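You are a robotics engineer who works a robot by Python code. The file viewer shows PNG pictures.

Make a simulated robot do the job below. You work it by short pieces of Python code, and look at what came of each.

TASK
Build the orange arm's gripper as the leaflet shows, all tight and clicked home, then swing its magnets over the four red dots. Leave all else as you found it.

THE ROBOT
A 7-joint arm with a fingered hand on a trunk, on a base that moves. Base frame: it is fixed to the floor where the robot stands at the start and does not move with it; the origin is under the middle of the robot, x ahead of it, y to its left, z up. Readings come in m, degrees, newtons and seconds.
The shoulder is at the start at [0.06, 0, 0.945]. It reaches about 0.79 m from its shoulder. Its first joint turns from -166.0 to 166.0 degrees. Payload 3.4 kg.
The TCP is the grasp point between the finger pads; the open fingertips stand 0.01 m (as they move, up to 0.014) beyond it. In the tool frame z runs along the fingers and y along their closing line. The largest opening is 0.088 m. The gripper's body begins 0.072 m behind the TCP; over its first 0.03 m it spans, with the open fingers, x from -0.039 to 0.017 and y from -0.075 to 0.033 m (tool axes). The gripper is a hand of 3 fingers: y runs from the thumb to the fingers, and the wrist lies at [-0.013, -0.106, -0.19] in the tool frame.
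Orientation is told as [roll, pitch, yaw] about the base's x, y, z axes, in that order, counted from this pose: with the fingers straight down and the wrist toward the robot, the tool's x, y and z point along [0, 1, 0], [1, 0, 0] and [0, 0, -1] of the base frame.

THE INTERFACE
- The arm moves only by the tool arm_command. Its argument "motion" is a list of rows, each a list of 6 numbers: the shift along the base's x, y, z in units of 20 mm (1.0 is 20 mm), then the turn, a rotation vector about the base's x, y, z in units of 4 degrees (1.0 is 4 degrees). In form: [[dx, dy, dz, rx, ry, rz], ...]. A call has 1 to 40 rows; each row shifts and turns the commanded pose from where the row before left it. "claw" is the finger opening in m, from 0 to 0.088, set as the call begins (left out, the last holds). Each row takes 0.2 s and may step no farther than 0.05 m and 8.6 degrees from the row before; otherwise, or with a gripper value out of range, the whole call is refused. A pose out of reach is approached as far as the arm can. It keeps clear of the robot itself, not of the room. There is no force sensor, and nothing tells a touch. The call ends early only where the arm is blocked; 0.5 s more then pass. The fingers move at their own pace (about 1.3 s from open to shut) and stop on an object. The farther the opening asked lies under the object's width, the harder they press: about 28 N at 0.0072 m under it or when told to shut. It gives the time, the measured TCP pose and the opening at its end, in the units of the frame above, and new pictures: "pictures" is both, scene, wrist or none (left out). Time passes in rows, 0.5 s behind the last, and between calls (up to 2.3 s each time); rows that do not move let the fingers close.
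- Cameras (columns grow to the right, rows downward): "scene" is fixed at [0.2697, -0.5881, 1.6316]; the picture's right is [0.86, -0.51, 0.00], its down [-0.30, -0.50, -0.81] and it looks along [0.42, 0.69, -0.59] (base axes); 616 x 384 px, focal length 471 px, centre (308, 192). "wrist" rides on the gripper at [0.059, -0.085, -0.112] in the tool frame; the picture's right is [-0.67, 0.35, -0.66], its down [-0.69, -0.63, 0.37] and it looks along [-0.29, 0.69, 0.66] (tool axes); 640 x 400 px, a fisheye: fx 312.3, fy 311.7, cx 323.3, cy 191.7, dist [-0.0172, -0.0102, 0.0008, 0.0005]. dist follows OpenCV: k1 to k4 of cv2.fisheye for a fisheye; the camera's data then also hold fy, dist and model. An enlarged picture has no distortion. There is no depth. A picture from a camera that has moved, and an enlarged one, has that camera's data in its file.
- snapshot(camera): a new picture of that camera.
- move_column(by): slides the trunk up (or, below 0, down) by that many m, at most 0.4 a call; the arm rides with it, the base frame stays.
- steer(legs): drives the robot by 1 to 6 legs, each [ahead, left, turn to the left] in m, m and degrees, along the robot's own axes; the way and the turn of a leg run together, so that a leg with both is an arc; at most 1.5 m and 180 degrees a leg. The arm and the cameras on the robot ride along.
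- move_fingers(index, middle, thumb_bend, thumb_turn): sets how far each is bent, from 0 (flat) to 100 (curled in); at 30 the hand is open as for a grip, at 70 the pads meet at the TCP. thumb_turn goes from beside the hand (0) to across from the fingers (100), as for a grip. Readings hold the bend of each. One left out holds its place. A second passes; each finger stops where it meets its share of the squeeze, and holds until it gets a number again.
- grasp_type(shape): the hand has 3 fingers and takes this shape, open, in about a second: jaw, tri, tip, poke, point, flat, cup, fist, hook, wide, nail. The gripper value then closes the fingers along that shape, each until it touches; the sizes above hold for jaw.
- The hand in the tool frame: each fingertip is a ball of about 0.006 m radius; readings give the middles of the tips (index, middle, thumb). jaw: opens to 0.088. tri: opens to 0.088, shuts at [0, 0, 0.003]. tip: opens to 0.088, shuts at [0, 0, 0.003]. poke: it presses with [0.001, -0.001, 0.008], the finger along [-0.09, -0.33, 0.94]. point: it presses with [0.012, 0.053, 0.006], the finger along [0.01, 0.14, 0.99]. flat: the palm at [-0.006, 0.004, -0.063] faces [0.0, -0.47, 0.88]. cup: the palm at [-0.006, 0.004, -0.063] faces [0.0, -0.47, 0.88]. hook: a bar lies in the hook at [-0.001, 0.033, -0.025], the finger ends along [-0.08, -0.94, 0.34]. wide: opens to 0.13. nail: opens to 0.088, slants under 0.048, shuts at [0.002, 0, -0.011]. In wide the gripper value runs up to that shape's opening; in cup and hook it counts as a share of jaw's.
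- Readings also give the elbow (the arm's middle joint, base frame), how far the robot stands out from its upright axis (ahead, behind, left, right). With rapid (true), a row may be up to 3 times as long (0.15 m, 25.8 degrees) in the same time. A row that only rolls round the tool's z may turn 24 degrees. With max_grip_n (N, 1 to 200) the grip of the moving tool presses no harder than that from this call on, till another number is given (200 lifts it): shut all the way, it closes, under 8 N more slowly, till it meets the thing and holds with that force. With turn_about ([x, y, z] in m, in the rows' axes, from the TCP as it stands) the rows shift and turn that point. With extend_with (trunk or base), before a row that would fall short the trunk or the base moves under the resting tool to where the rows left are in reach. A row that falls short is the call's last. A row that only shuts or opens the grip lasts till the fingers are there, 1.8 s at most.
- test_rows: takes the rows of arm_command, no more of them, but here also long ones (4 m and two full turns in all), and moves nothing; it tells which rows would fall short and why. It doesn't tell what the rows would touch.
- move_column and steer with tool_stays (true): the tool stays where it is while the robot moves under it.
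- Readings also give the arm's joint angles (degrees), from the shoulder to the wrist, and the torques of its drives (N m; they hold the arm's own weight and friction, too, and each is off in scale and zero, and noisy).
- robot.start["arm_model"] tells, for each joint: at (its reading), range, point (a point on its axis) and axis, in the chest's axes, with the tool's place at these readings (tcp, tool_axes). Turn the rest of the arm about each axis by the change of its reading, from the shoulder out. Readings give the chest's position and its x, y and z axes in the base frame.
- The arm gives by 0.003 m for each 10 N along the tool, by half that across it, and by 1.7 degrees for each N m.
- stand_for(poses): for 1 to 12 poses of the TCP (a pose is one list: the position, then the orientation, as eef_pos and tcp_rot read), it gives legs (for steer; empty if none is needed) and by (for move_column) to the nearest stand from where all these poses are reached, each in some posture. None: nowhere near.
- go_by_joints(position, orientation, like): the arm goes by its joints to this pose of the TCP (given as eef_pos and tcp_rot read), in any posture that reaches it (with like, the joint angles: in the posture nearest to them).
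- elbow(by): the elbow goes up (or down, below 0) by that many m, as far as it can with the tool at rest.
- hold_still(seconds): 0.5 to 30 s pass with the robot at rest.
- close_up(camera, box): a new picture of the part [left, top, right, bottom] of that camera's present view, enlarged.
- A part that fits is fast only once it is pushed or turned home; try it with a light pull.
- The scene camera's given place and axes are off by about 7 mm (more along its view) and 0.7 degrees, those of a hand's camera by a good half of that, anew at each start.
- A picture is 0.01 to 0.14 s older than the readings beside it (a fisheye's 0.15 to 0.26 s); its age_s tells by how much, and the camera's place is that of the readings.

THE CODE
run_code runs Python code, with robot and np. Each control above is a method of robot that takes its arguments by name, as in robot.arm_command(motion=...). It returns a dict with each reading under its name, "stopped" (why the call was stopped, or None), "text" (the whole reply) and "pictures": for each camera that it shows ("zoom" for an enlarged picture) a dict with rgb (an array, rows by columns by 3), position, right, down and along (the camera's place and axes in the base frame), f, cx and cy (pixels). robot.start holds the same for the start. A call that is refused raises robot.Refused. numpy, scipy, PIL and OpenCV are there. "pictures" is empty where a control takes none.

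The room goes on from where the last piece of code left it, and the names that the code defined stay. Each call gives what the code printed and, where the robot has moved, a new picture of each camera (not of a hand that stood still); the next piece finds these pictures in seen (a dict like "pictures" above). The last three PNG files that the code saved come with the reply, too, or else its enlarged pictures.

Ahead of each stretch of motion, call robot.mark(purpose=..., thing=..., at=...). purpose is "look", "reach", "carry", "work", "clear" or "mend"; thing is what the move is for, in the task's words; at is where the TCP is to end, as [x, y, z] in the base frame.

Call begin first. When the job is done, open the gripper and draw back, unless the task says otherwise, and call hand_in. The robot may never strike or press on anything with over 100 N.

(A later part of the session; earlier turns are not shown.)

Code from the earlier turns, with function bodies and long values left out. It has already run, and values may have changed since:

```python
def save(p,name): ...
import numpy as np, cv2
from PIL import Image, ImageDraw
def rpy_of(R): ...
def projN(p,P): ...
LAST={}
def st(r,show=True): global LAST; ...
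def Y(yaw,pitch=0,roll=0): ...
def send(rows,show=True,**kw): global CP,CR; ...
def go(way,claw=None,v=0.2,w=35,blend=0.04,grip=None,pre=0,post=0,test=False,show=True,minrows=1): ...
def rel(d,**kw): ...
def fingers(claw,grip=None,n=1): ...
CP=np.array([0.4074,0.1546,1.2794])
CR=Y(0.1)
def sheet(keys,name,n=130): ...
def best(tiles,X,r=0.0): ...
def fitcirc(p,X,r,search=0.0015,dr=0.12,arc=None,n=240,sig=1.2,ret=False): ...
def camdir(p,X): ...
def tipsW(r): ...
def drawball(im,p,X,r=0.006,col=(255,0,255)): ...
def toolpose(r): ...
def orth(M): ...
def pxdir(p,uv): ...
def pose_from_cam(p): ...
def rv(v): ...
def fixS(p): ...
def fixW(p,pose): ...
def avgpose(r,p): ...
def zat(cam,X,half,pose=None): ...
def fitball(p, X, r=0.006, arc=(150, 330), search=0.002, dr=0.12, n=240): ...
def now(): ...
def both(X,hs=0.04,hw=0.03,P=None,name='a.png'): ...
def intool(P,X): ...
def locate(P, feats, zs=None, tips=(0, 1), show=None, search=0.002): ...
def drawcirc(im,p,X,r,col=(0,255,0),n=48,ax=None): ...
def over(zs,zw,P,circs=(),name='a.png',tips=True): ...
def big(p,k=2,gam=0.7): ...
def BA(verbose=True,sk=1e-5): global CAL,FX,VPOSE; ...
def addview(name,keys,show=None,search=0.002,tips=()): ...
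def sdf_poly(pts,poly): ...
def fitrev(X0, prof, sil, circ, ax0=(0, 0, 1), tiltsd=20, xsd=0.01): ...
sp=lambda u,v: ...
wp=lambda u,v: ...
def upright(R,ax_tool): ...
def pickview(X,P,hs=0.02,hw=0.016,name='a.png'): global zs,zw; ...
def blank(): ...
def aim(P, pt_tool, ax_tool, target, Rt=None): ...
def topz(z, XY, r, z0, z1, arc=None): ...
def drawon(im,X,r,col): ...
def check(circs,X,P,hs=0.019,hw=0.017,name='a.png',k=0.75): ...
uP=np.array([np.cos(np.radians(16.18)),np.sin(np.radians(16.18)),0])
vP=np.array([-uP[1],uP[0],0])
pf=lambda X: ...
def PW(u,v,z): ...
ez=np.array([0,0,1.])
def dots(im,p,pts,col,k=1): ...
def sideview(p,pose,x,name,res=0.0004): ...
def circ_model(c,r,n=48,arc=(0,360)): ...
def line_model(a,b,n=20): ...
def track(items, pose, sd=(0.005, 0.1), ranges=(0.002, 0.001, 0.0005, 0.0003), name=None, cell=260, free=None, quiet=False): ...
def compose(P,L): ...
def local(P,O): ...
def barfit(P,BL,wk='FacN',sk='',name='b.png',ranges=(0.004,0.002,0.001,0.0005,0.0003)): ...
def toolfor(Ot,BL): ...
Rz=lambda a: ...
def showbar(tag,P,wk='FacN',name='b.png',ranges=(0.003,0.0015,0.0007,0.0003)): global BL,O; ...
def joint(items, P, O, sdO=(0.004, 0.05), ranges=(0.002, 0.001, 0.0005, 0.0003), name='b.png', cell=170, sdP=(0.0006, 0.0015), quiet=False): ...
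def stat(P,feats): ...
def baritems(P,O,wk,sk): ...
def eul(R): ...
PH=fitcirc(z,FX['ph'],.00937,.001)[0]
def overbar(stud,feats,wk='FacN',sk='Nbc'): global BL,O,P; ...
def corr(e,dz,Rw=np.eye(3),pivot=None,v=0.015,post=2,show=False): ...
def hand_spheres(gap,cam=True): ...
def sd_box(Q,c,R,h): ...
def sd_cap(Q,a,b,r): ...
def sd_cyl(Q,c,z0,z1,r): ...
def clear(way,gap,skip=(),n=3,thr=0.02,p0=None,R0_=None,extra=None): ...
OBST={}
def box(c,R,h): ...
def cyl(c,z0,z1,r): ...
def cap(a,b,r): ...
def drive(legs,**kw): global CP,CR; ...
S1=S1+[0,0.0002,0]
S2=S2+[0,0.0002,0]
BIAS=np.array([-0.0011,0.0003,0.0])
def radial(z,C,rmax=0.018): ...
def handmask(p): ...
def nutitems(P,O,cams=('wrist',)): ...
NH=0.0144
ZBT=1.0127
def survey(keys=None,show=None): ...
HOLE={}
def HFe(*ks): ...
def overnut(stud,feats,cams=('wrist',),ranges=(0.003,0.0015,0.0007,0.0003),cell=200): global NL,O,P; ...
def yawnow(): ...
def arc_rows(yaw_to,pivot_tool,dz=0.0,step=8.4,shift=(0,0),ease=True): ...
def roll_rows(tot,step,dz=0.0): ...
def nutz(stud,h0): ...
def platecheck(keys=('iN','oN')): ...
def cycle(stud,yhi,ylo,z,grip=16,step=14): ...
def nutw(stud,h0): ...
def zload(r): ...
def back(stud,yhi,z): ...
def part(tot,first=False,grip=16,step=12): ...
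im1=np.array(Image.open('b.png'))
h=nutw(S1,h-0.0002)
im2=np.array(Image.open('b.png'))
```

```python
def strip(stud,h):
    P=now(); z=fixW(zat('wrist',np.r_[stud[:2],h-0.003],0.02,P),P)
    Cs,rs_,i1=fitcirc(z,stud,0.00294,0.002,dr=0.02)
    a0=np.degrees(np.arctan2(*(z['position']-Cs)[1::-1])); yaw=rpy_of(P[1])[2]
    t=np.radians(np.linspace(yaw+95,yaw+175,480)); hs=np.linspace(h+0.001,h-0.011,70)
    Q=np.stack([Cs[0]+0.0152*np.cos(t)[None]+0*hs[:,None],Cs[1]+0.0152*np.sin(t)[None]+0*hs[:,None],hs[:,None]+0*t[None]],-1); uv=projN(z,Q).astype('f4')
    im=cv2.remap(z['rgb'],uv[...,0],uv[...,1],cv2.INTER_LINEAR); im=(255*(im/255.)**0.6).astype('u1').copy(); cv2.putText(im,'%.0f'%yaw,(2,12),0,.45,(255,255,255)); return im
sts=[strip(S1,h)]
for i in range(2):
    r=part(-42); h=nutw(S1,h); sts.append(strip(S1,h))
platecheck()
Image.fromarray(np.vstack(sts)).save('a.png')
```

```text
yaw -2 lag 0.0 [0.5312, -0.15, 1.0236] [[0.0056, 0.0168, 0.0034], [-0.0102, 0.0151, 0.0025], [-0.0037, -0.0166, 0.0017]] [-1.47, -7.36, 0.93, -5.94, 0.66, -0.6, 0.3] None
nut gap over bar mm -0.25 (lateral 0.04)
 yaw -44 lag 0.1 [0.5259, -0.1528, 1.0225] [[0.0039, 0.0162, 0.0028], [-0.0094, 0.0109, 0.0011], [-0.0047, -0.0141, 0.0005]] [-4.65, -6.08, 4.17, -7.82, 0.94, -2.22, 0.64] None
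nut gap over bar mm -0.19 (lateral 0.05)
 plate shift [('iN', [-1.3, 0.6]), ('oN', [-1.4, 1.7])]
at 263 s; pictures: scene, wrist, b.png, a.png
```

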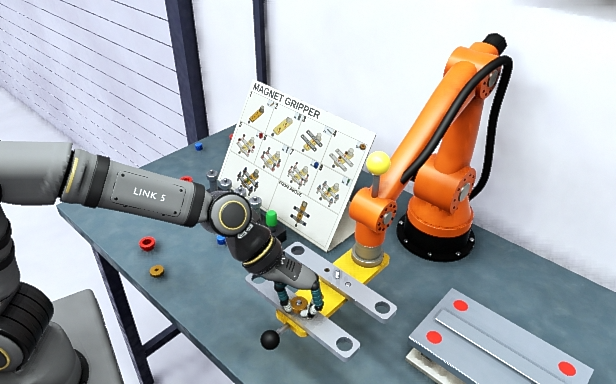

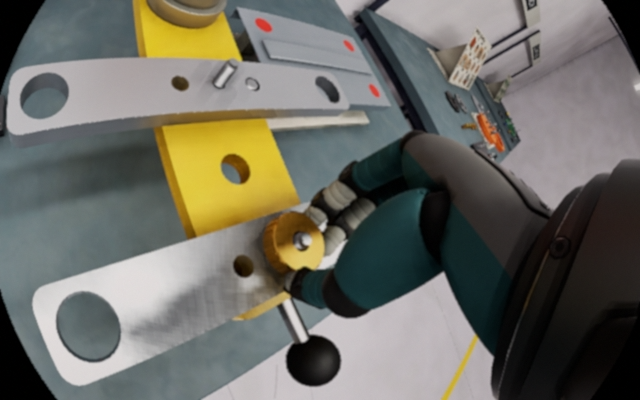

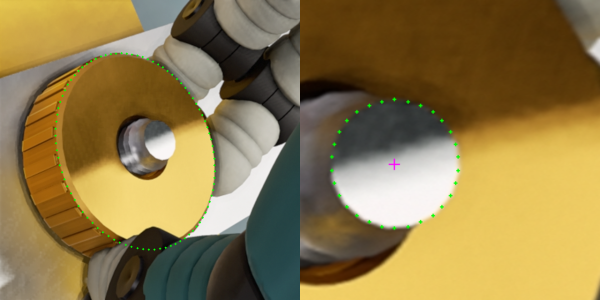

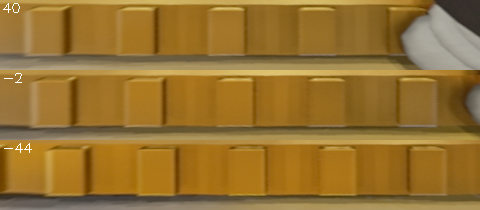

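```python
def ribphase(stud,h):
    z=fixS(zat('scene',np.r_[stud[:2],h-0.003],0.02)); Cs,rs_,i1=fitcirc(z,stud,0.00294,0.003,dr=0.02)
    a0=np.degrees(np.arctan2(*(z['position']-Cs)[1::-1]))
    A=np.linspace(-170,-80,540); t=np.radians(A); hs=np.linspace(h+0.001,h-0.011,70)
    Q=np.stack([Cs[0]+0.0152*np.cos(t)[None]+0*hs[:,None],Cs[1]+0.0152*np.sin(t)[None]+0*hs[:,None],hs[:,None]+0*t[None]],-1); uv=projN(z,Q).astype('f4')
    im=cv2.remap(z['rgb'],uv[...,0],uv[...,1],cv2.INTER_CUBIC); im=(255*(im/255.)**0.6).astype('u1').copy(); cv2.putText(im,'%.0f'%yawnow(),(2,12),0,.45,(255,255,255)); print('  stud shift',((Cs-stud)*1000)[:2].round(2)); return im
sts=[ribphase(S1,h)]
r=back(S1,-22,h-0.003); print(r['eef_pos']); platecheck(); sts.append(ribphase(S1,h))
r=send([[0]*6]*4,show=False,claw=0.0,max_grip_n=30); print(r['eef_pos'],r['fingertips'],r['joint torques']); sts.append(ribphase(S1,h))
for i in range(2):
    r=part(-12,step=8); sts.append(ribphase(S1,h))
platecheck()
Image.fromarray(np.vstack(sts)).save('a.png')
```

```text
stud shift [-0.36  2.06]
[0.5303, -0.1504, 1.0237]
 plate shift [('iN', [-1.0, 0.5]), ('oN', [-1.0, 1.3])]
  stud shift [-0.21  1.53]
[0.5302, -0.1501, 1.0232] [[0.0092, 0.0143, 0.0034], [-0.0097, 0.015, 0.0033], [-0.0001, -0.0182, 0.0022]] [0.55, -6.48, -0.28, -5.39, -0.1, -0.68, -0.01]
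  stud shift [-0.    0.79]
 yaw -34 lag 0.6 [0.5346, -0.1449, 1.0244] [[0.0016, 0.0132, 0.0031], [-0.0104, 0.016, 0.0026], [-0.0041, -0.0184, 0.0016]] [4.48, -6.36, -4.04, -2.96, -0.92, 1.54, -0.08] None
  stud shift [ 0.54 -1.06]
 yaw -46 lag 0.9 [0.5354, -0.1468, 1.024] [[0.0028, 0.0121, 0.003], [-0.0097, 0.0169, 0.0028], [-0.0055, -0.0183, 0.0016]] [5.03, -4.87, -4.61, -1.7, -0.79, 2.64, -0.03] None
  stud shift [ 0.62 -1.39]
 plate shift [('iN', [0.7, -1.1]), ('oN', [1.0, -1.3])]
at 270 s; pictures: scene, wrist, a.png
```

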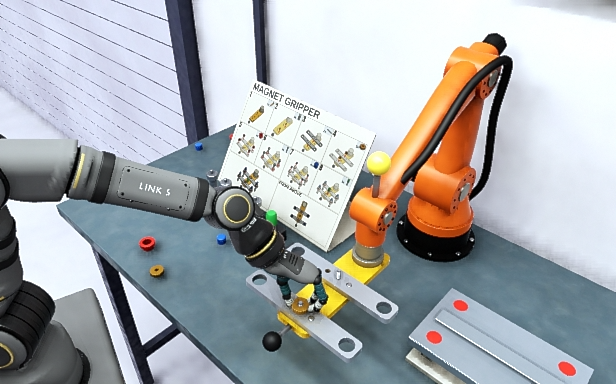

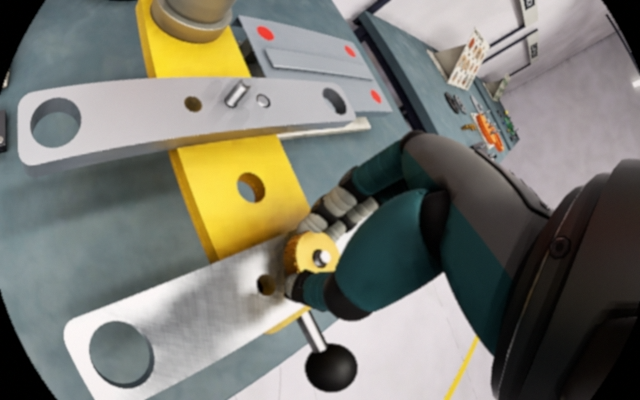

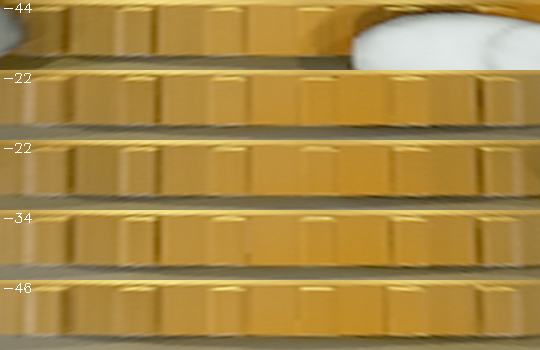

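```python
H_TIGHT=h
robot.mark(purpose='clear',thing='first knurled nut',at=(CP+[0,0,0.04]).tolist())
r=go([CP+[0,0,0.012],CP+[0,0,0.04]],claw=0.048,pre=3,v=0.1,show=False)
NA=FX['nutA'].copy(); z=fixS(zat('scene',NA,0.025)); C,rr,im=fitcirc(z,np.r_[NA[:2],0.875],0.015,0.002,dr=0.02); print(C,rr); NA=C
Rn=Y(-15)
gN=np.r_[NA[:2],0.8724]-Rn@np.array([-0.0012,-0.0005,0])+BIAS
robot.mark(purpose='reach',thing='second knurled nut',at=gN.tolist())
OBST['nuts']=cyl(S1,1.0127,1.028,0.015)
way=[(PW(-0.07,0.15,1.06),Y(-25)),(gN+[0.01,-0.01,0.09],Rn),gN+[0,0,0.04],gN+[0,0,0.013]]
clear(way,0.048); go(way+[gN],test=True)
r=go(way,v=0.2,blend=0.04,post=2)
P=now(); z=fixW(zat('wrist',NA,0.03,P),P); C,rr,im=fitcirc(z,NA,0.015,0.003,dr=0.02); print(C,rr,intool(P,C)*1000)
def resurvey():
    global PH,S1,S2,uP,vP
    survey(); 
    z=fixS(zat('scene',PH,0.022)); C=fitcirc(z,PH,.00937,.003,dr=0.02)[0]
    a=[]
    for X in (S1,S2):
        z=fixS(zat('scene',X,0.015)); a.append(fitcirc(z,X,.00294,.003,dr=0.02)[0])
    print('moved mm: ph',((C-PH)*1000).round(2),'S1',((a[0]-S1)*1000).round(2),'S2',((a[1]-S2)*1000).round(2)); PH=C; S1,S2=a
    HOLE['ob']=HOLE['oa']+(HOLE['oN']-HOLE['oF'])*0.25; HOLE['ib']=HOLE['ia']+(HOLE['iN']-HOLE['iF'])*0.25
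resurvey()
hs,zz=nutz(S1,1.027); save(zz,'a.png')
```

```text
[0.3692 0.2035 0.875 ] 0.014886819368710693
clearance: []
15 every row is in reach
fingertips at the last pose, as now bent (base frame): [[0.399, 0.201, 0.869], [0.396, 0.188, 0.869], [0.339, 0.213, 0.869]]
t=277.4 pos [0.3724, 0.205, 0.8844] rot [-0.1, 0.1, -15.5] gap 0.0486 stop None 
  q [-14.5, 13.3, 43.1, 140.2, -74.5, 45.8, 133.7] tips [[0.0049, 0.0299, 0.0037], [-0.0086, 0.0297, 0.0033], [0.0003, -0.0312, 0.0033]] base [0.0623, 0.0037, -0.0] chest [0.0617, 0.0008, 1.0741]
  cmd [0.3689 0.2048 0.8854] [ -0.  -0. -15.] meas-cmd mm [ 3.5  0.2 -1. ]
[0.3711 0.203  0.875 ] 0.014876577680067006 [-2.3872 -0.85    8.9098]
iF [ 0.598  -0.0279  1.0127] [49.28 98.72] 13.3
ia [ 0.6192 -0.0997  1.0127] [49.66 23.84] 5.36
iN [ 0.6546 -0.2194  1.0127] [  50.28 -100.96] 13.31
oF [ 0.502  -0.0559  1.0127] [-50.73  98.59] 13.32
oa [ 0.5231 -0.1276  1.0127] [-50.45  23.77] 5.33
oN [ 0.5585 -0.2474  1.0127] [ -49.86 -101.14] 13.31
moved mm: ph [ 0.29 -1.12  0.  ] S1 [ 0.6  -1.27  0.  ] S2 [ 0.39 -0.96  0.  ]
nut gap over bar mm -0.12 (lateral 0.06)
at 277 s; pictures: scene, wrist, a.png
```

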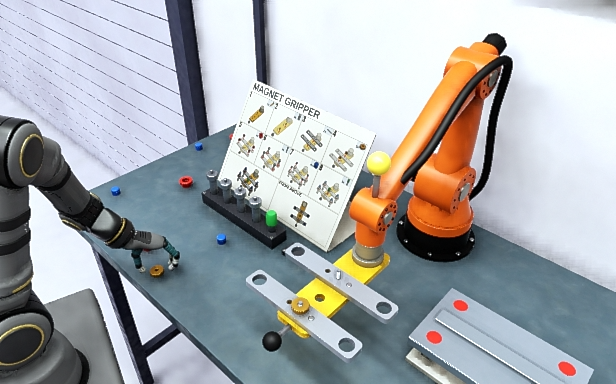

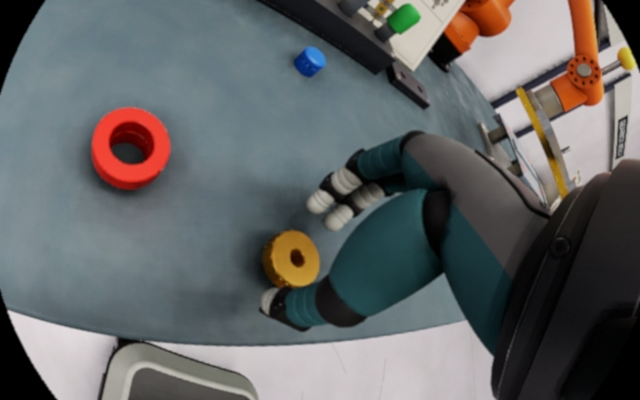

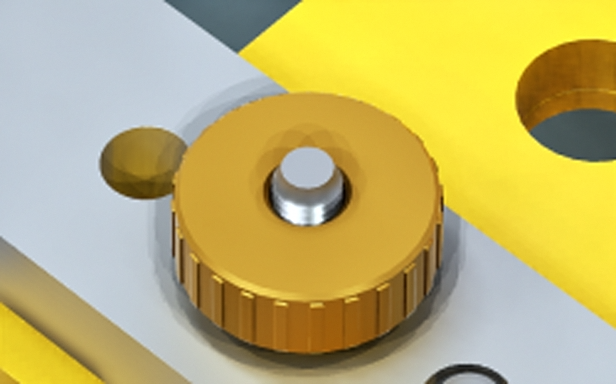

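```python
RA=FX['redA'].copy()
zr=fixW(zat('wrist',RA-[0,0,0.008],0.028,P),P); zrs=fixS(zat('scene',RA-[0,0,0.008],0.022))
Image.fromarray(np.hstack([zr['rgb'][60:580],cv2.resize(zrs['rgb'],(834,520),interpolation=cv2.INTER_CUBIC)])).save('a.png')
for z in (zr,zrs):
    for r0 in (0.0098,0.0175):
        C,rr,im=fitcirc(z,RA,r0,0.003,dr=0.08); print(C,rr)
r=go([CP+[0,0,-0.0128]],v=0.04,show=False)
r=fingers(0.0,grip=10,n=5)
NL=(np.array([-0.0012,-0.0018,-0.0026]),np.diag([1.,-1,-1]))
P=now(); O=compose(P,NL); P,O=joint(nutitems(P,O),P,O,ranges=(0.003,0.0015,0.0007,0.0003),sdO=(0.003,0.05),cell=200); NL=local(P,O); print(NL[0]*1000,O[0],O[1][:,2])
```

```text
[0.3778 0.2994 0.8795] 0.0104145836371109
[0.3778 0.2994 0.8795] 0.01808959407715075
[0.3781 0.3022 0.8795] 0.008576685402123689
[0.3724 0.3018 0.8795] 0.013876585327722393
t=281.4 pos [0.3691, 0.2046, 0.871] rot [-0.1, 0.1, -15.4] gap 0.0201 stop None 
  q [-15.8, 16.3, 41.9, 140.4, -78.4, 46.6, 137.8] tips [[0.0048, 0.015, 0.0048], [-0.0089, 0.0151, 0.0028], [-0.0002, -0.0196, 0.0014]] base [0.0623, 0.0037, -0.0] chest [0.063, -0.0003, 1.0751]
  cmd [0.3689 0.2048 0.8726] [ -0.  -0. -15.] meas-cmd mm [ 0.2 -0.2 -1.6]
 joint dP [-0.02 -0.03 -0.03] dO [0.53 0.85 0.82] [-0.1  0.8  0. ] res [0.02, 0.02]
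[-0.2058 -1.5031 -3.451 ] [0.3685 0.2047 0.875 ] [0.0157 0.0017 0.9999]
at 281 s; pictures: scene, wrist, a.png, b.png
```

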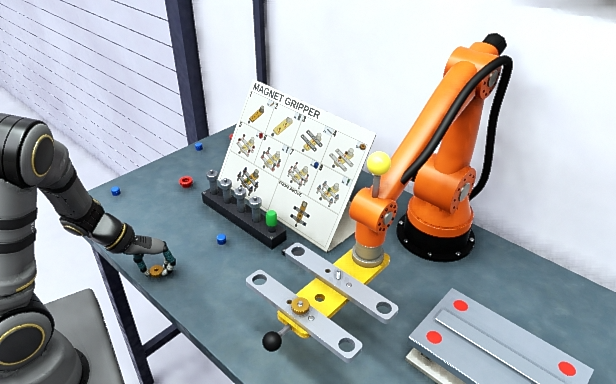

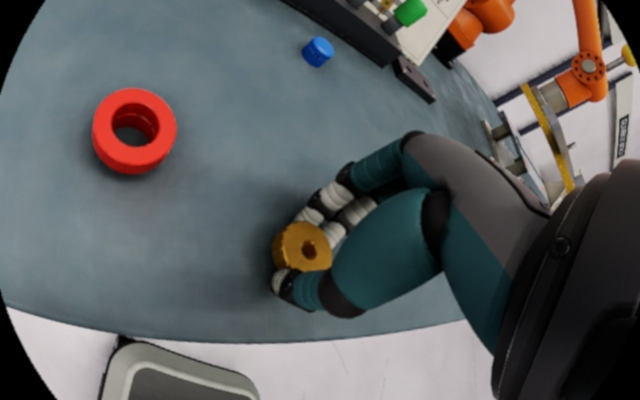

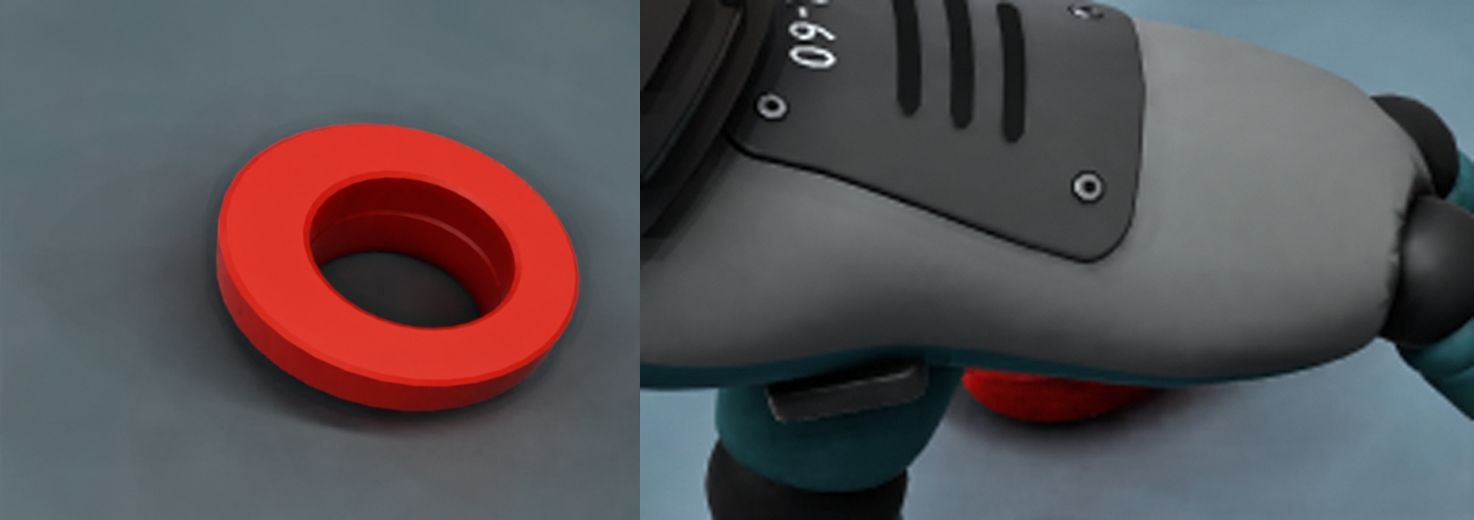

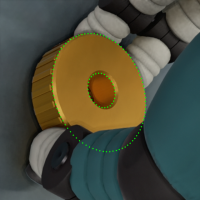

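```python
NL=(np.array([-0.0006,-0.0016,-0.0032]),np.diag([1.,-1,-1]))
Rs=Y(55)
pt=np.r_[S2[:2],S2[2]+NH+0.005]-Rs@NL[0]+BIAS
robot.mark(purpose='carry',thing='second knurled nut',at=pt.tolist())
way=[CP+[0,0,0.04],(PW(-0.09,0.27,1.0),Y(-5)),(PW(-0.02,0.10,1.075),Y(30)),(pt+[-0.008,0.003,0.02],Rs),pt+[0,0,0.008],pt]
clear(way,0.025); go(way+[(pt-[0,0,0.02],Y(0)),(pt-[0,0,0.02],Y(-60))],test=True)
clear([(pt-[0,0,0.02],Y(0)),(pt-[0,0,0.02],Y(-65))],0.044,p0=pt-[0,0,0.02],R0_=Y(60),skip=('barIn','studs','plate'),thr=0.03)
r=go(way,v=0.17,w=40,blend=0.03,post=2)
e=overnut(S2,HFe('iF','ia'))
```

```text
clearance: [('studs', 13, 'thumb', 0.99), ('owrist', 18, 'middle', 0.97)]
33 every row is in reach
fingertips at the last pose, as now bent (base frame): [[0.638, -0.132, 1.023], [0.626, -0.139, 1.024], [0.616, -0.104, 1.025]]
clearance: [('owrist', 10, 'middle', 0.22), ('oarm', 27, 'palm', 0.0)]
t=286.3 pos [0.6262, -0.1218, 1.048] rot [-0.1, -0.3, 54.5] gap 0.0192 stop None 
  q [-123.4, -51.3, -118.8, 62.3, -9.4, 70.3, -67.0] tips [[0.0061, 0.0164, 0.0044], [-0.0079, 0.0133, 0.0032], [0.0004, -0.0194, 0.0025]] base [0.0624, 0.0037, -0.0] chest [0.062, -0.0002, 1.0758]
  cmd [ 0.6259 -0.1213  1.0478] [-0. -0. 55.] meas-cmd mm [ 0.3 -0.5  0.2]
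 joint dP [ 0.36 -0.35  0.03] dO [-0.17 -2.21 -0.27] [ 0.9 -1.   0. ] res [0.02, 0.02, 0.15, 0.05]
nut bottom rel stud top mm [-0.67 -1.73  4.73] tilt deg [-1.3 -1. ] in tool [-1.2 -3.4 -2.9] err [ 0.7 -0.4  0. ]
at 286 s; pictures: scene, wrist, b.png
```

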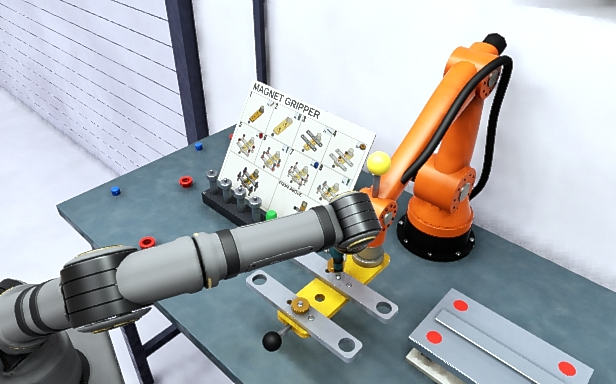

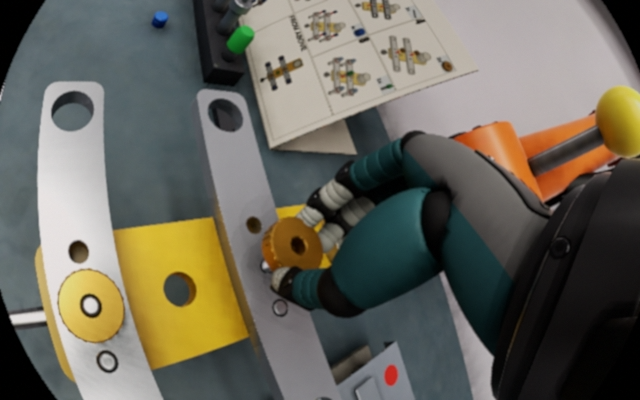

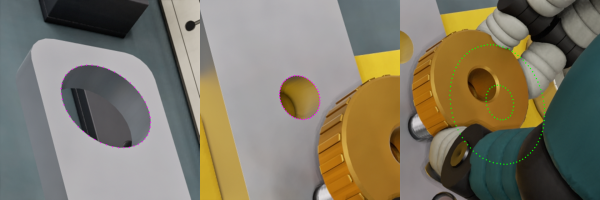

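```python
NL=(np.array([0.0045,0.000,-0.003]),np.diag([1.,-1,-1]))
e=overnut(S2,HFe('iF','ia','ib'),ranges=(0.004,0.002,0.001,0.0005,0.0003),cell=260)
print(LAST['elbow'])
```

```text
joint dP [ 0.38 -0.34  0.05] dO [-1.26 -1.99 -1.22] [-3.2 -1.4 -0. ] res [0.02, 0.03, 0.04, 0.06, 0.03]
nut bottom rel stud top mm [-4.88  1.72  3.6 ] tilt deg [-1.7  3.1] in tool [ 4.9 -2.3 -1.8] err [ 0.7 -0.4  0.1]
[0.2651, -0.161, 1.2246]
at 286 s; pictures: b.png
```

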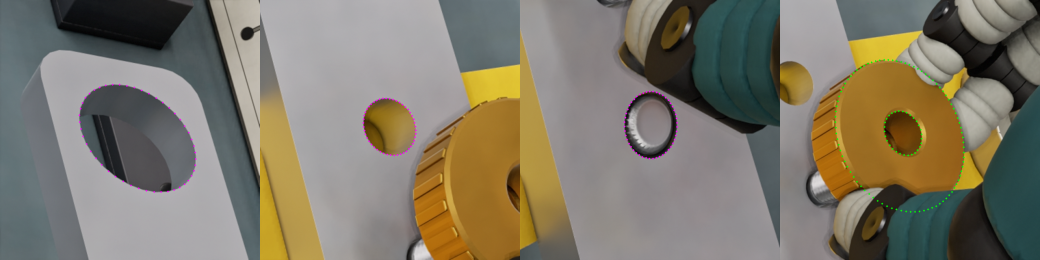

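```python
def levelrot(O):
    a=O[1][:,2]; c=np.cross(a,ez); s=np.linalg.norm(c); return rv(c/max(s,1e-9)*np.arcsin(s))
r=corr(e,-0.0018,levelrot(O),pivot=O[0]-NH*O[1][:,2],v=0.012)
e=overnut(S2,HFe('iF','ia','ib'))
```

```text
joint dP [ 0.41  0.57 -0.15] dO [0.24 0.53 0.05] [-0.6 -0.   0. ] res [0.02, 0.03, 0.03, 0.06, 0.01]
nut bottom rel stud top mm [-0.33  0.67  2.51] tilt deg [0.1 0.8] in tool [ 5.  -2.4 -1.9] err [0.5 0.5 0.6]
at 288 s; pictures: scene, wrist, b.png
```

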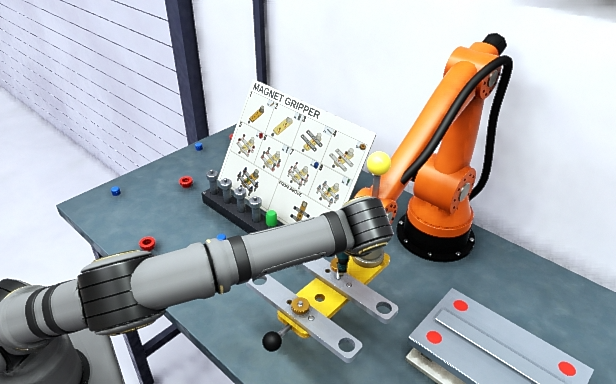

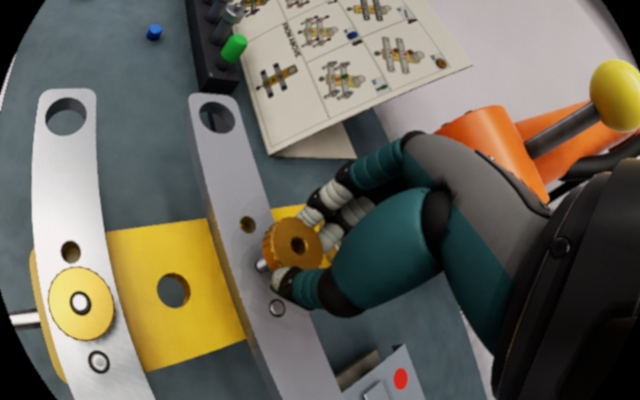

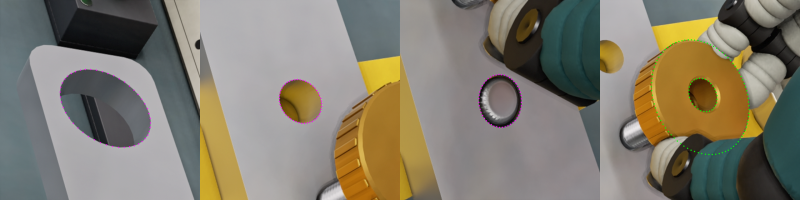

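```python
r=go([CP-np.r_[e[:2]*0.8,0.0005],CP-np.r_[e[:2]*0.8,e[2]+0.004]],v=0.012,post=1,blend=0.0005,show=False)
e=overnut(S2,HFe('iF','ia'))
if e[2]<-0.0028:
    robot.mark(purpose='work',thing='second knurled nut',at=np.r_[S2[:2],1.025].tolist())
    r=go([CP-np.r_[e[:2]*0.7,e[2]+0.0142]],v=0.02,post=2,show=False)
    e=overnut(S2,HFe('iF','ib'))
```

```text
joint dP [ 0.02  0.05 -0.39] dO [2.   0.56 0.14] [ 0.9  3.4 -0. ] res [0.02, 0.03, 0.06, 0.02]
nut bottom rel stud top mm [1.39 0.21 0.18] tilt deg [ 3.4 -0.1] in tool [ 3.7 -0.8 -2.5] err [ 0.8 -0.2  4.2]
at 289 s; pictures: scene, wrist, b.png
```

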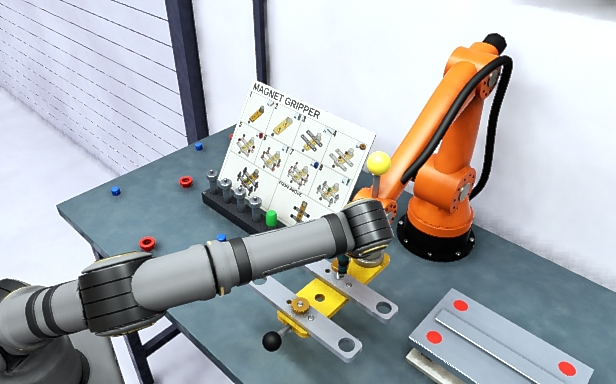

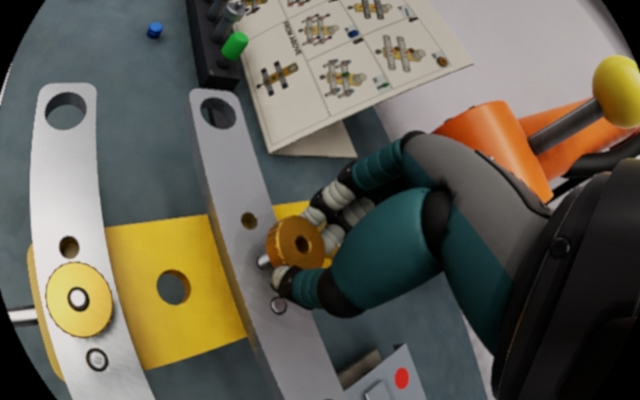

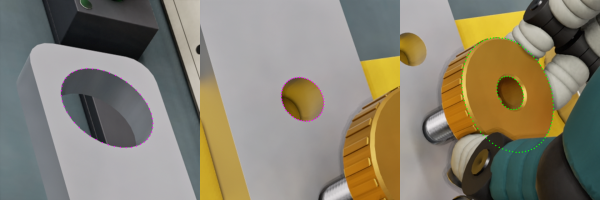

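```python
robot.mark(purpose='mend',thing='second knurled nut',at=(P[0]+[0,0,0.001]).tolist())
r=go([CP+[0,0,0.0052]],v=0.015,post=2,show=False)
e=overnut(S2,HFe('iF','ia','ib'),cell=240)
z=fixS(zat('scene',S2,0.03)); save(z,'a.png')
```

```text
joint dP [-0.15  0.69 -0.5 ] dO [-1.94  0.59 -0.53] [-1.4 -2.6  0.1] res [0.03, 0.03, 0.05, 0.07, 0.02]
nut bottom rel stud top mm [ 0.27 -0.11  1.2 ] tilt deg [0.9 1.2] in tool [ 5.1 -2.  -2.4] err [ 0.9 -0.   0. ]
at 290 s; pictures: scene, wrist, b.png, a.png
```

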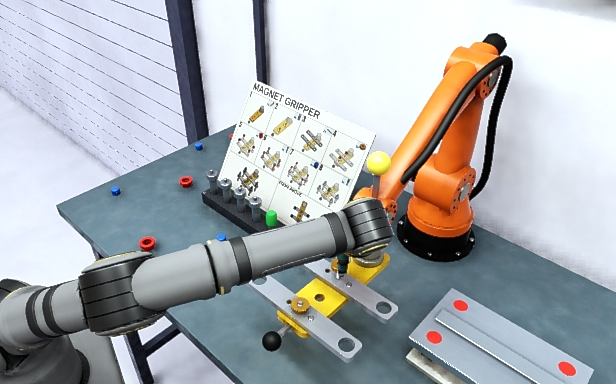

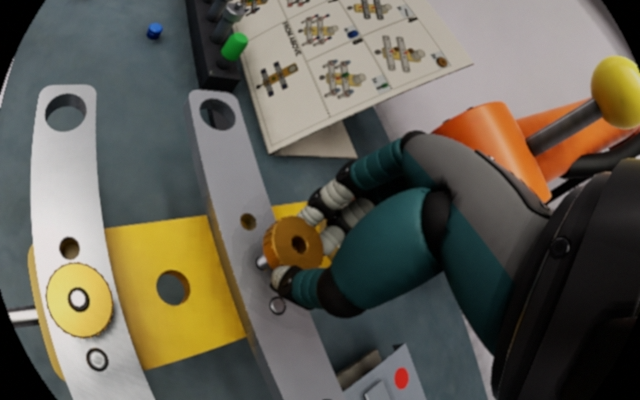

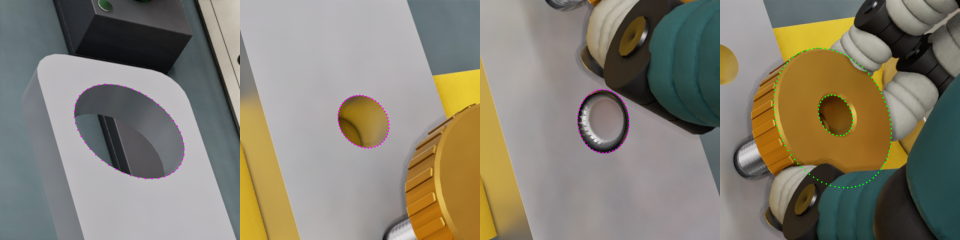

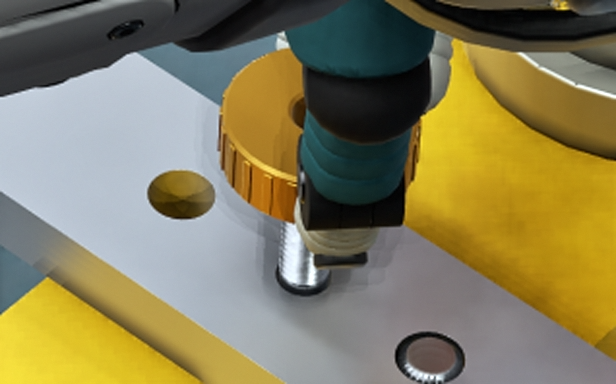

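```python
zs=fixS(zat('scene',S2+[0,0,0.003],0.022)); zw=fixW(zat('wrist',S2+[0,0,0.003],0.026,P),P)
o=[]
for p,k in ((zs,1.6),(zw,0.96)):
    im=cv2.resize(p['rgb'],None,fx=k,fy=k,interpolation=cv2.INTER_CUBIC)
    for h_,r_ in ((0,.015),(-0.0093,.0152),(0,.00438)): dots(im,p,O[0]+(circ_model([0,0,h_],r_,80)[0])@O[1].T,(0,255,0),k)
    for z_,r_ in ((ZBT,.004),(ZBT+0.008,.004)): dots(im,p,circ_model(np.r_[S2[:2],z_],r_,30)[0],(255,0,255),k)
    o.append(im[:614])
Image.fromarray(np.hstack([o[0][:,150:850],o[1]])).save('a.png')
```

```text
at 290 s; pictures: a.png
```

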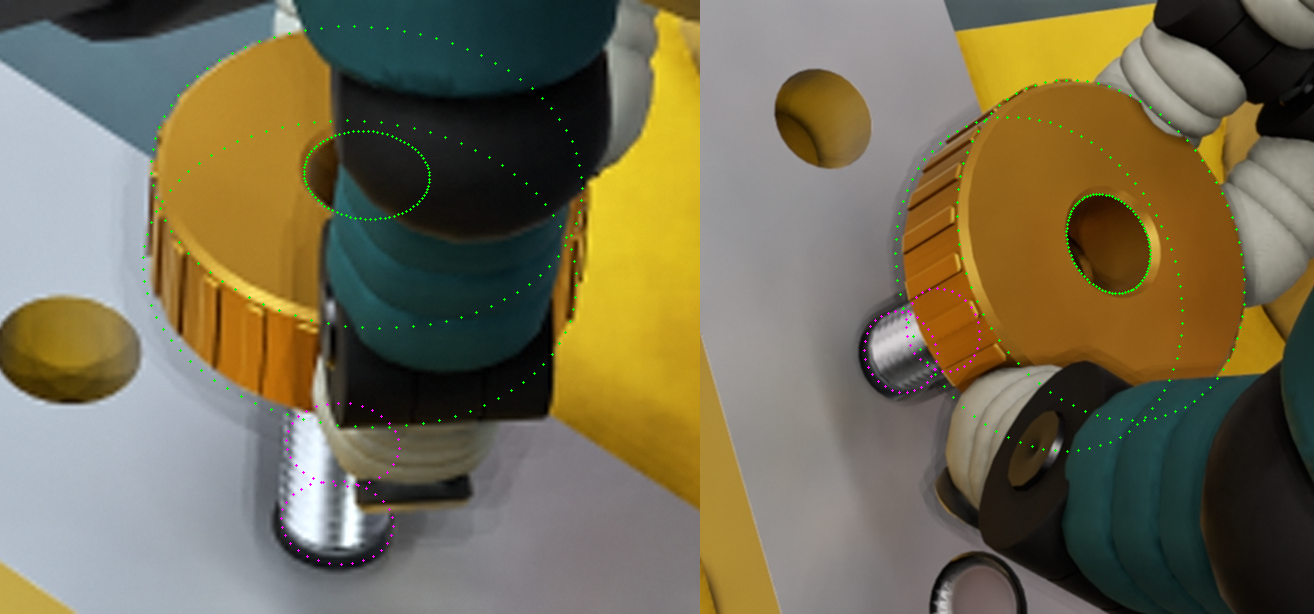

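```python
S2=S2+[-0.0002,0.00012,0]
r=go([CP+[-0.0005,0.0003,-0.0003]],v=0.01,post=2,show=False)
e=overnut(S2,HFe('iF','ia','ib'))
r=go([CP-np.r_[e[:2],0.0002],CP-np.r_[e[:2],e[2]+0.0022]],v=0.008,post=2,blend=0.0002,show=False)
e=overnut(S2,HFe('iF','ia','ib'))
```

```text
joint dP [-0.17  0.57 -0.49] dO [-0.21  0.56 -0.55] [-0.1 -0.1  0. ] res [0.03, 0.03, 0.04, 0.07, 0.02]
nut bottom rel stud top mm [ 0.43 -0.37  1.15] tilt deg [0.8 1.3] in tool [ 5.1 -2.  -2.4] err [ 1.4 -0.5  0.4]
 joint dP [ 0.52  0.16 -0.04] dO [-0.16 -0.45  0.09] [-0.6 -2.2  0.1] res [0.02, 0.03, 0.05, 0.06, 0.03]
nut bottom rel stud top mm [-0.75 -0.99 -2.26] tilt deg [-1.4  1.9] in tool [ 5.3 -2.9 -2.5] err [ 0.7 -0.7  0.2]
at 293 s; pictures: scene, wrist, b.png
```

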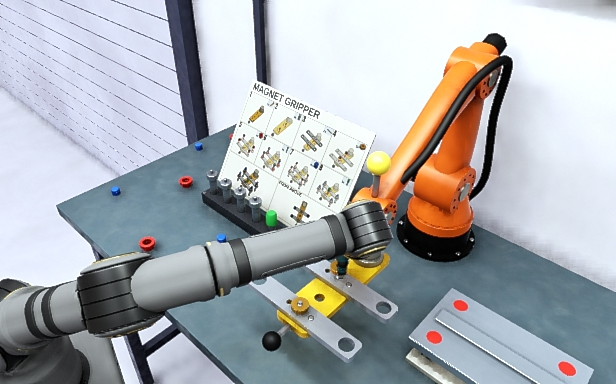

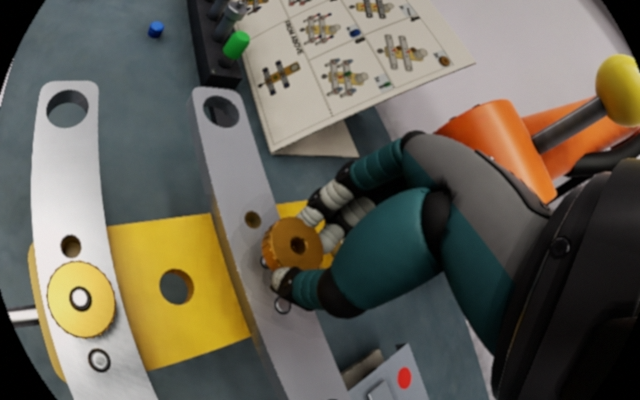

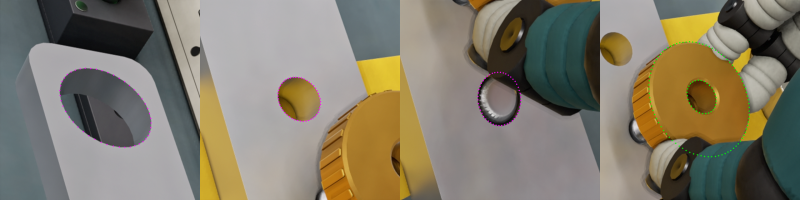

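```python
robot.mark(purpose='work',thing='second knurled nut',at=np.r_[S2[:2],1.029].tolist())
r=go([CP+[0.0004,0.0005,-0.002],CP+[0.0004,0.0005,-0.0122]],v=0.015,post=2,blend=0.001,show=False)
e=overnut(S2,HFe('iF','ia'))
```

```text
joint dP [ 0.56 -0.71  0.49] dO [ 0.91 -0.94 -0.25] [ 0.7  1.4 -0. ] res [0.03, 0.04, 0.07, 0.04]
nut bottom rel stud top mm [ -0.35  -0.61 -13.48] tilt deg [-0.   1.2] in tool [ 4.9 -2.9 -1.8] err [ 0.7 -0.8  1.9]
at 294 s; pictures: scene, wrist, b.png
```

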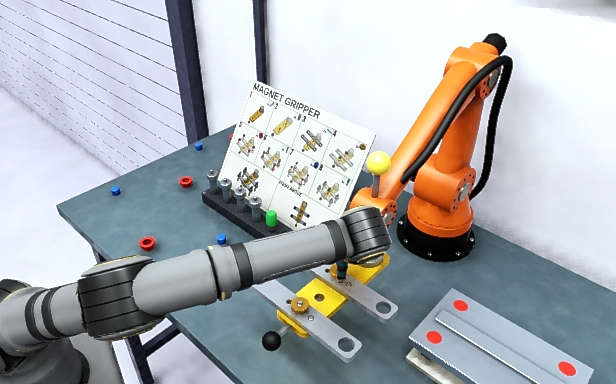

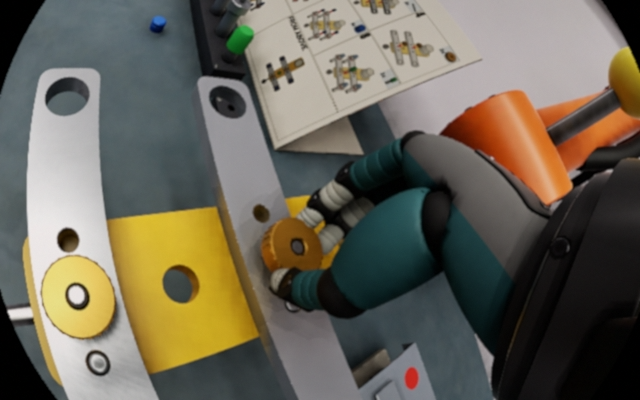

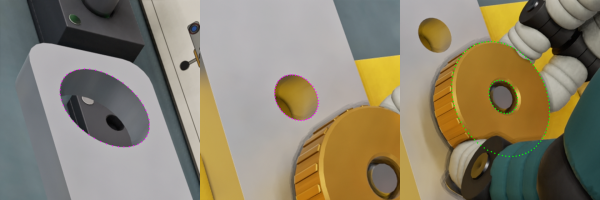

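```python
rows=arc_rows(-52,[0.0047,-0.0025,0],dz=-0.0003)
print(rpy_of(CR),robot.test_rows(motion=rows)['text'].split('\n')[0])
pv=CP+CR@np.array([0.0047,-0.0025,0]); y0=yawnow()
clear([(pv+Rz(a)@(CP-pv),Rz(a)@CR) for a in (-25,-50,-75,-107)],0.024,skip=('barIn','studs','plate'),thr=0.03)
r=send(rows+[[0]*6]); print(r['joint torques'],r['elbow'])
h,z1=nutz(S2,1.032); platecheck(); save(z1,'a.png')
```

```text
[ 3.2016 -1.564  54.9564] every row is in reach
clearance: [('owrist', 13, 'middle', 0.0), ('oarm', 24, 'palm', 0.0)]
t=297.6 pos [0.6241, -0.1264, 1.0299] rot [3.3, -1.7, -52.2] gap 0.0191 stop None 
  q [-132.8, -27.3, -129.5, 94.0, -62.8, 53.1, 81.8] tips [[0.0056, 0.0147, 0.0043], [-0.0088, 0.0121, 0.0024], [-0.0002, -0.0192, 0.0027]] base [0.0623, 0.0037, -0.0] chest [0.0633, 0.0012, 1.0752]
  cmd [ 0.6235 -0.1273  1.0284] [  3.2   -1.56 -52.  ] meas-cmd mm [0.6 0.9 1.5]
[0.65, 7.21, 1.9, -4.62, -0.36, 0.0, 0.03] [0.2363, -0.0841, 1.2955]
nut gap over bar mm 5.20 (lateral 0.54)
 plate shift [('iN', [-0.6, 0.9]), ('oN', [-0.6, 1.2])]
at 298 s; pictures: scene, wrist, a.png
```

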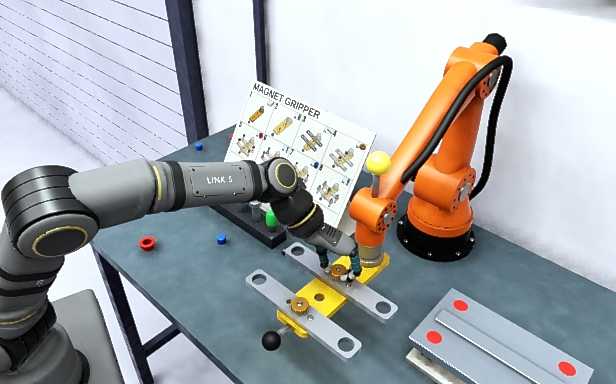

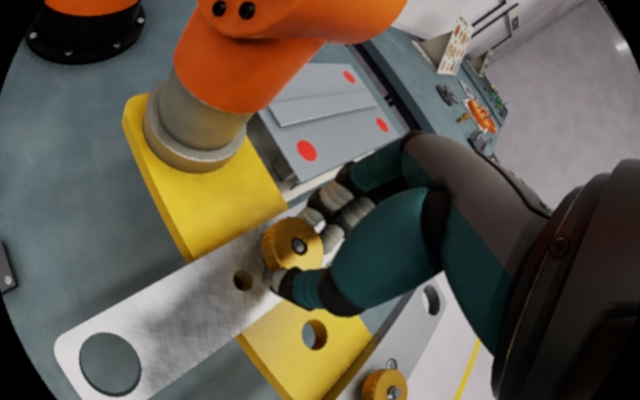

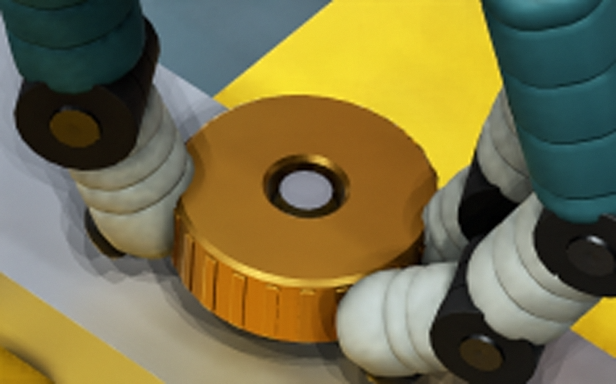

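```python
r=go([CP+[0,0,0.01],(np.r_[S2[:2]+[-0.008,-0.008],1.056],Y(-50))],claw=0.042,pre=3,v=0.08,show=False)
r=st(robot.grasp_type(shape='poke')); print(r['bend'])
z=fixS(zat('scene',S2,0.015)); C=fitcirc(z,S2,.00294,.003,dr=0.02)[0]; print((C-S2)*1000); S2=C
h,z1=nutz(S2,1.032)
save(zat('scene',S2+[0,0,0.03],0.06),'a.png')
```

```text
t=302.1 pos [0.6181, -0.1292, 1.0554] rot [0.0, -0.2, -50.2] gap 0.0004 stop None 
  q [-129.8, -28.1, -124.3, 89.6, -60.5, 59.4, 73.7] tips [[0.0019, 0.0043, 0.0036], [-0.0078, -0.0032, -0.0345], [0.0101, 0.0012, -0.0322]] base [0.0623, 0.0037, -0.0] chest [0.0622, 0.0002, 1.0751]
[68.0, 90.0, 100.0, 92.0]
[-0.1076  0.9119  0.    ]
nut gap over bar mm 4.54 (lateral 0.09)
at 302 s; pictures: scene, wrist, a.png
```

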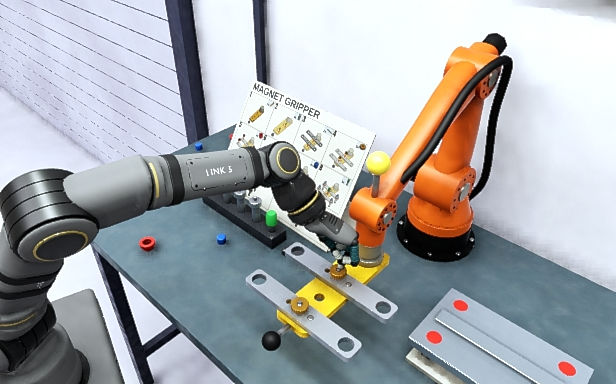

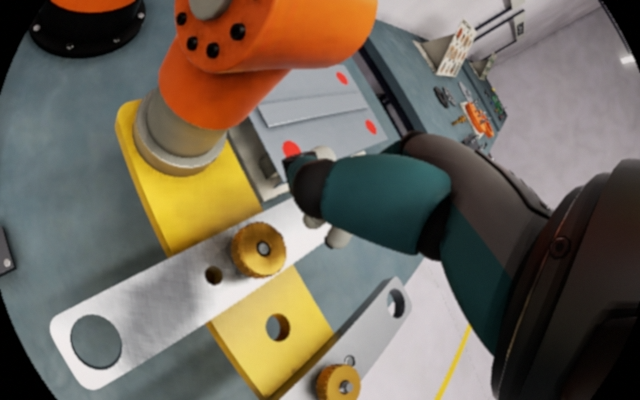

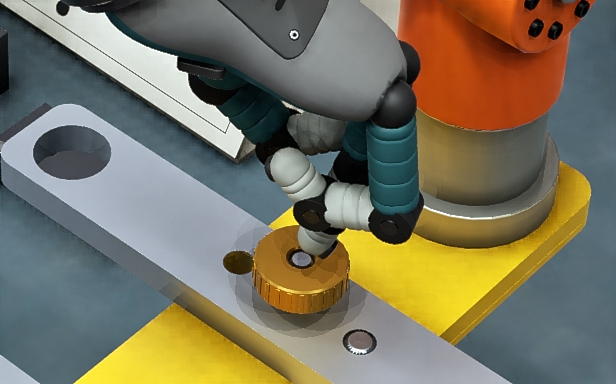

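```python
P=now(); z=fixS(zat('scene',P[0],0.02)); T=P[0]+P[1]@np.array([0.0019,0.0043,0.0036])
C,rr,im=fitball(z,T,r=0.0058,arc=(170,280),search=0.002,dr=0.03); print((C-T)*1000)
TIP=np.array([0.002,0.0035,0.0033])
def dial(turns,a0,z0,z1,rad=0.012,n=10):
    c=np.r_[S2[:2],0]-np.r_[(CR@TIP)[:2],0]+np.array([-0.0006,0,0]); N=int(round(turns*n)); rows=[]; pp=CP.copy()
    for i in range(1,N+1):
        a=np.radians(a0-360*turns*i/N); p=c+[rad*np.cos(a),rad*np.sin(a),z0+(z1-z0)*i/N]; rows.append(np.r_[(p-pp)/0.02,0,0,0].tolist()); pp=p
    return rows
a0=-130; c=np.r_[S2[:2],0]-np.r_[(CR@TIP)[:2],0]+np.array([-0.0006,0,0])
p0=c+[0.011*np.cos(np.radians(a0)),0.011*np.sin(np.radians(a0)),0]
zc_=h+0.0006+0.006+0.0033
r=go([p0+[0,0,zc_+0.003],p0+[0,0,zc_-0.0025]],v=0.03,blend=0.002); print(r['joint torques'])
r=send(dial(1,a0,zc_-0.0025,zc_-0.0034)); print(r['joint torques'])
h1,z1=nutz(S2,h-0.0007); save(z1,'a.png'); platecheck()
```

```text
[ 0.9708 -1.025  -0.2218]
t=303.5 pos [0.6166, -0.1282, 1.0406] rot [0.1, -0.2, -50.2] gap 0.0004 stop None 
  q [-129.6, -28.3, -124.8, 92.2, -62.1, 57.5, 76.1] tips [[0.0022, -0.0007, 0.0025], [-0.0088, -0.0031, -0.0396], [0.0051, -0.0037, -0.0355]] base [0.0623, 0.0037, -0.0] chest [0.0621, 0.0002, 1.0752]
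  cmd [ 0.6148 -0.1292  1.039 ] [  0.   0. -50.] meas-cmd mm [1.8 1.  1.6]
[0.25, 6.87, 2.12, -3.2, -0.05, 0.03, -0.01]
t=305.9 pos [0.617, -0.1285, 1.0414] rot [0.3, -0.4, -50.1] gap 0.0004 stop None 
  q [-126.5, -30.5, -119.8, 92.4, -65.5, 59.3, 77.5] tips [[0.0009, 0.0018, 0.0029], [-0.0088, -0.0031, -0.0396], [0.0054, -0.0022, -0.0347]] base [0.0624, 0.0037, -0.0] chest [0.0623, 0.0004, 1.0753]
  cmd [ 0.6142 -0.13    1.0381] [  0.   0. -50.] meas-cmd mm [2.8 1.5 3.3]
[0.79, 5.42, 1.27, -1.25, 0.42, 0.92, -0.22]
nut gap over bar mm 4.41 (lateral 0.18)
 plate shift [('iN', [-0.6, 1.0]), ('oN', [-0.7, 1.3])]
at 306 s; pictures: scene, wrist, a.png
```

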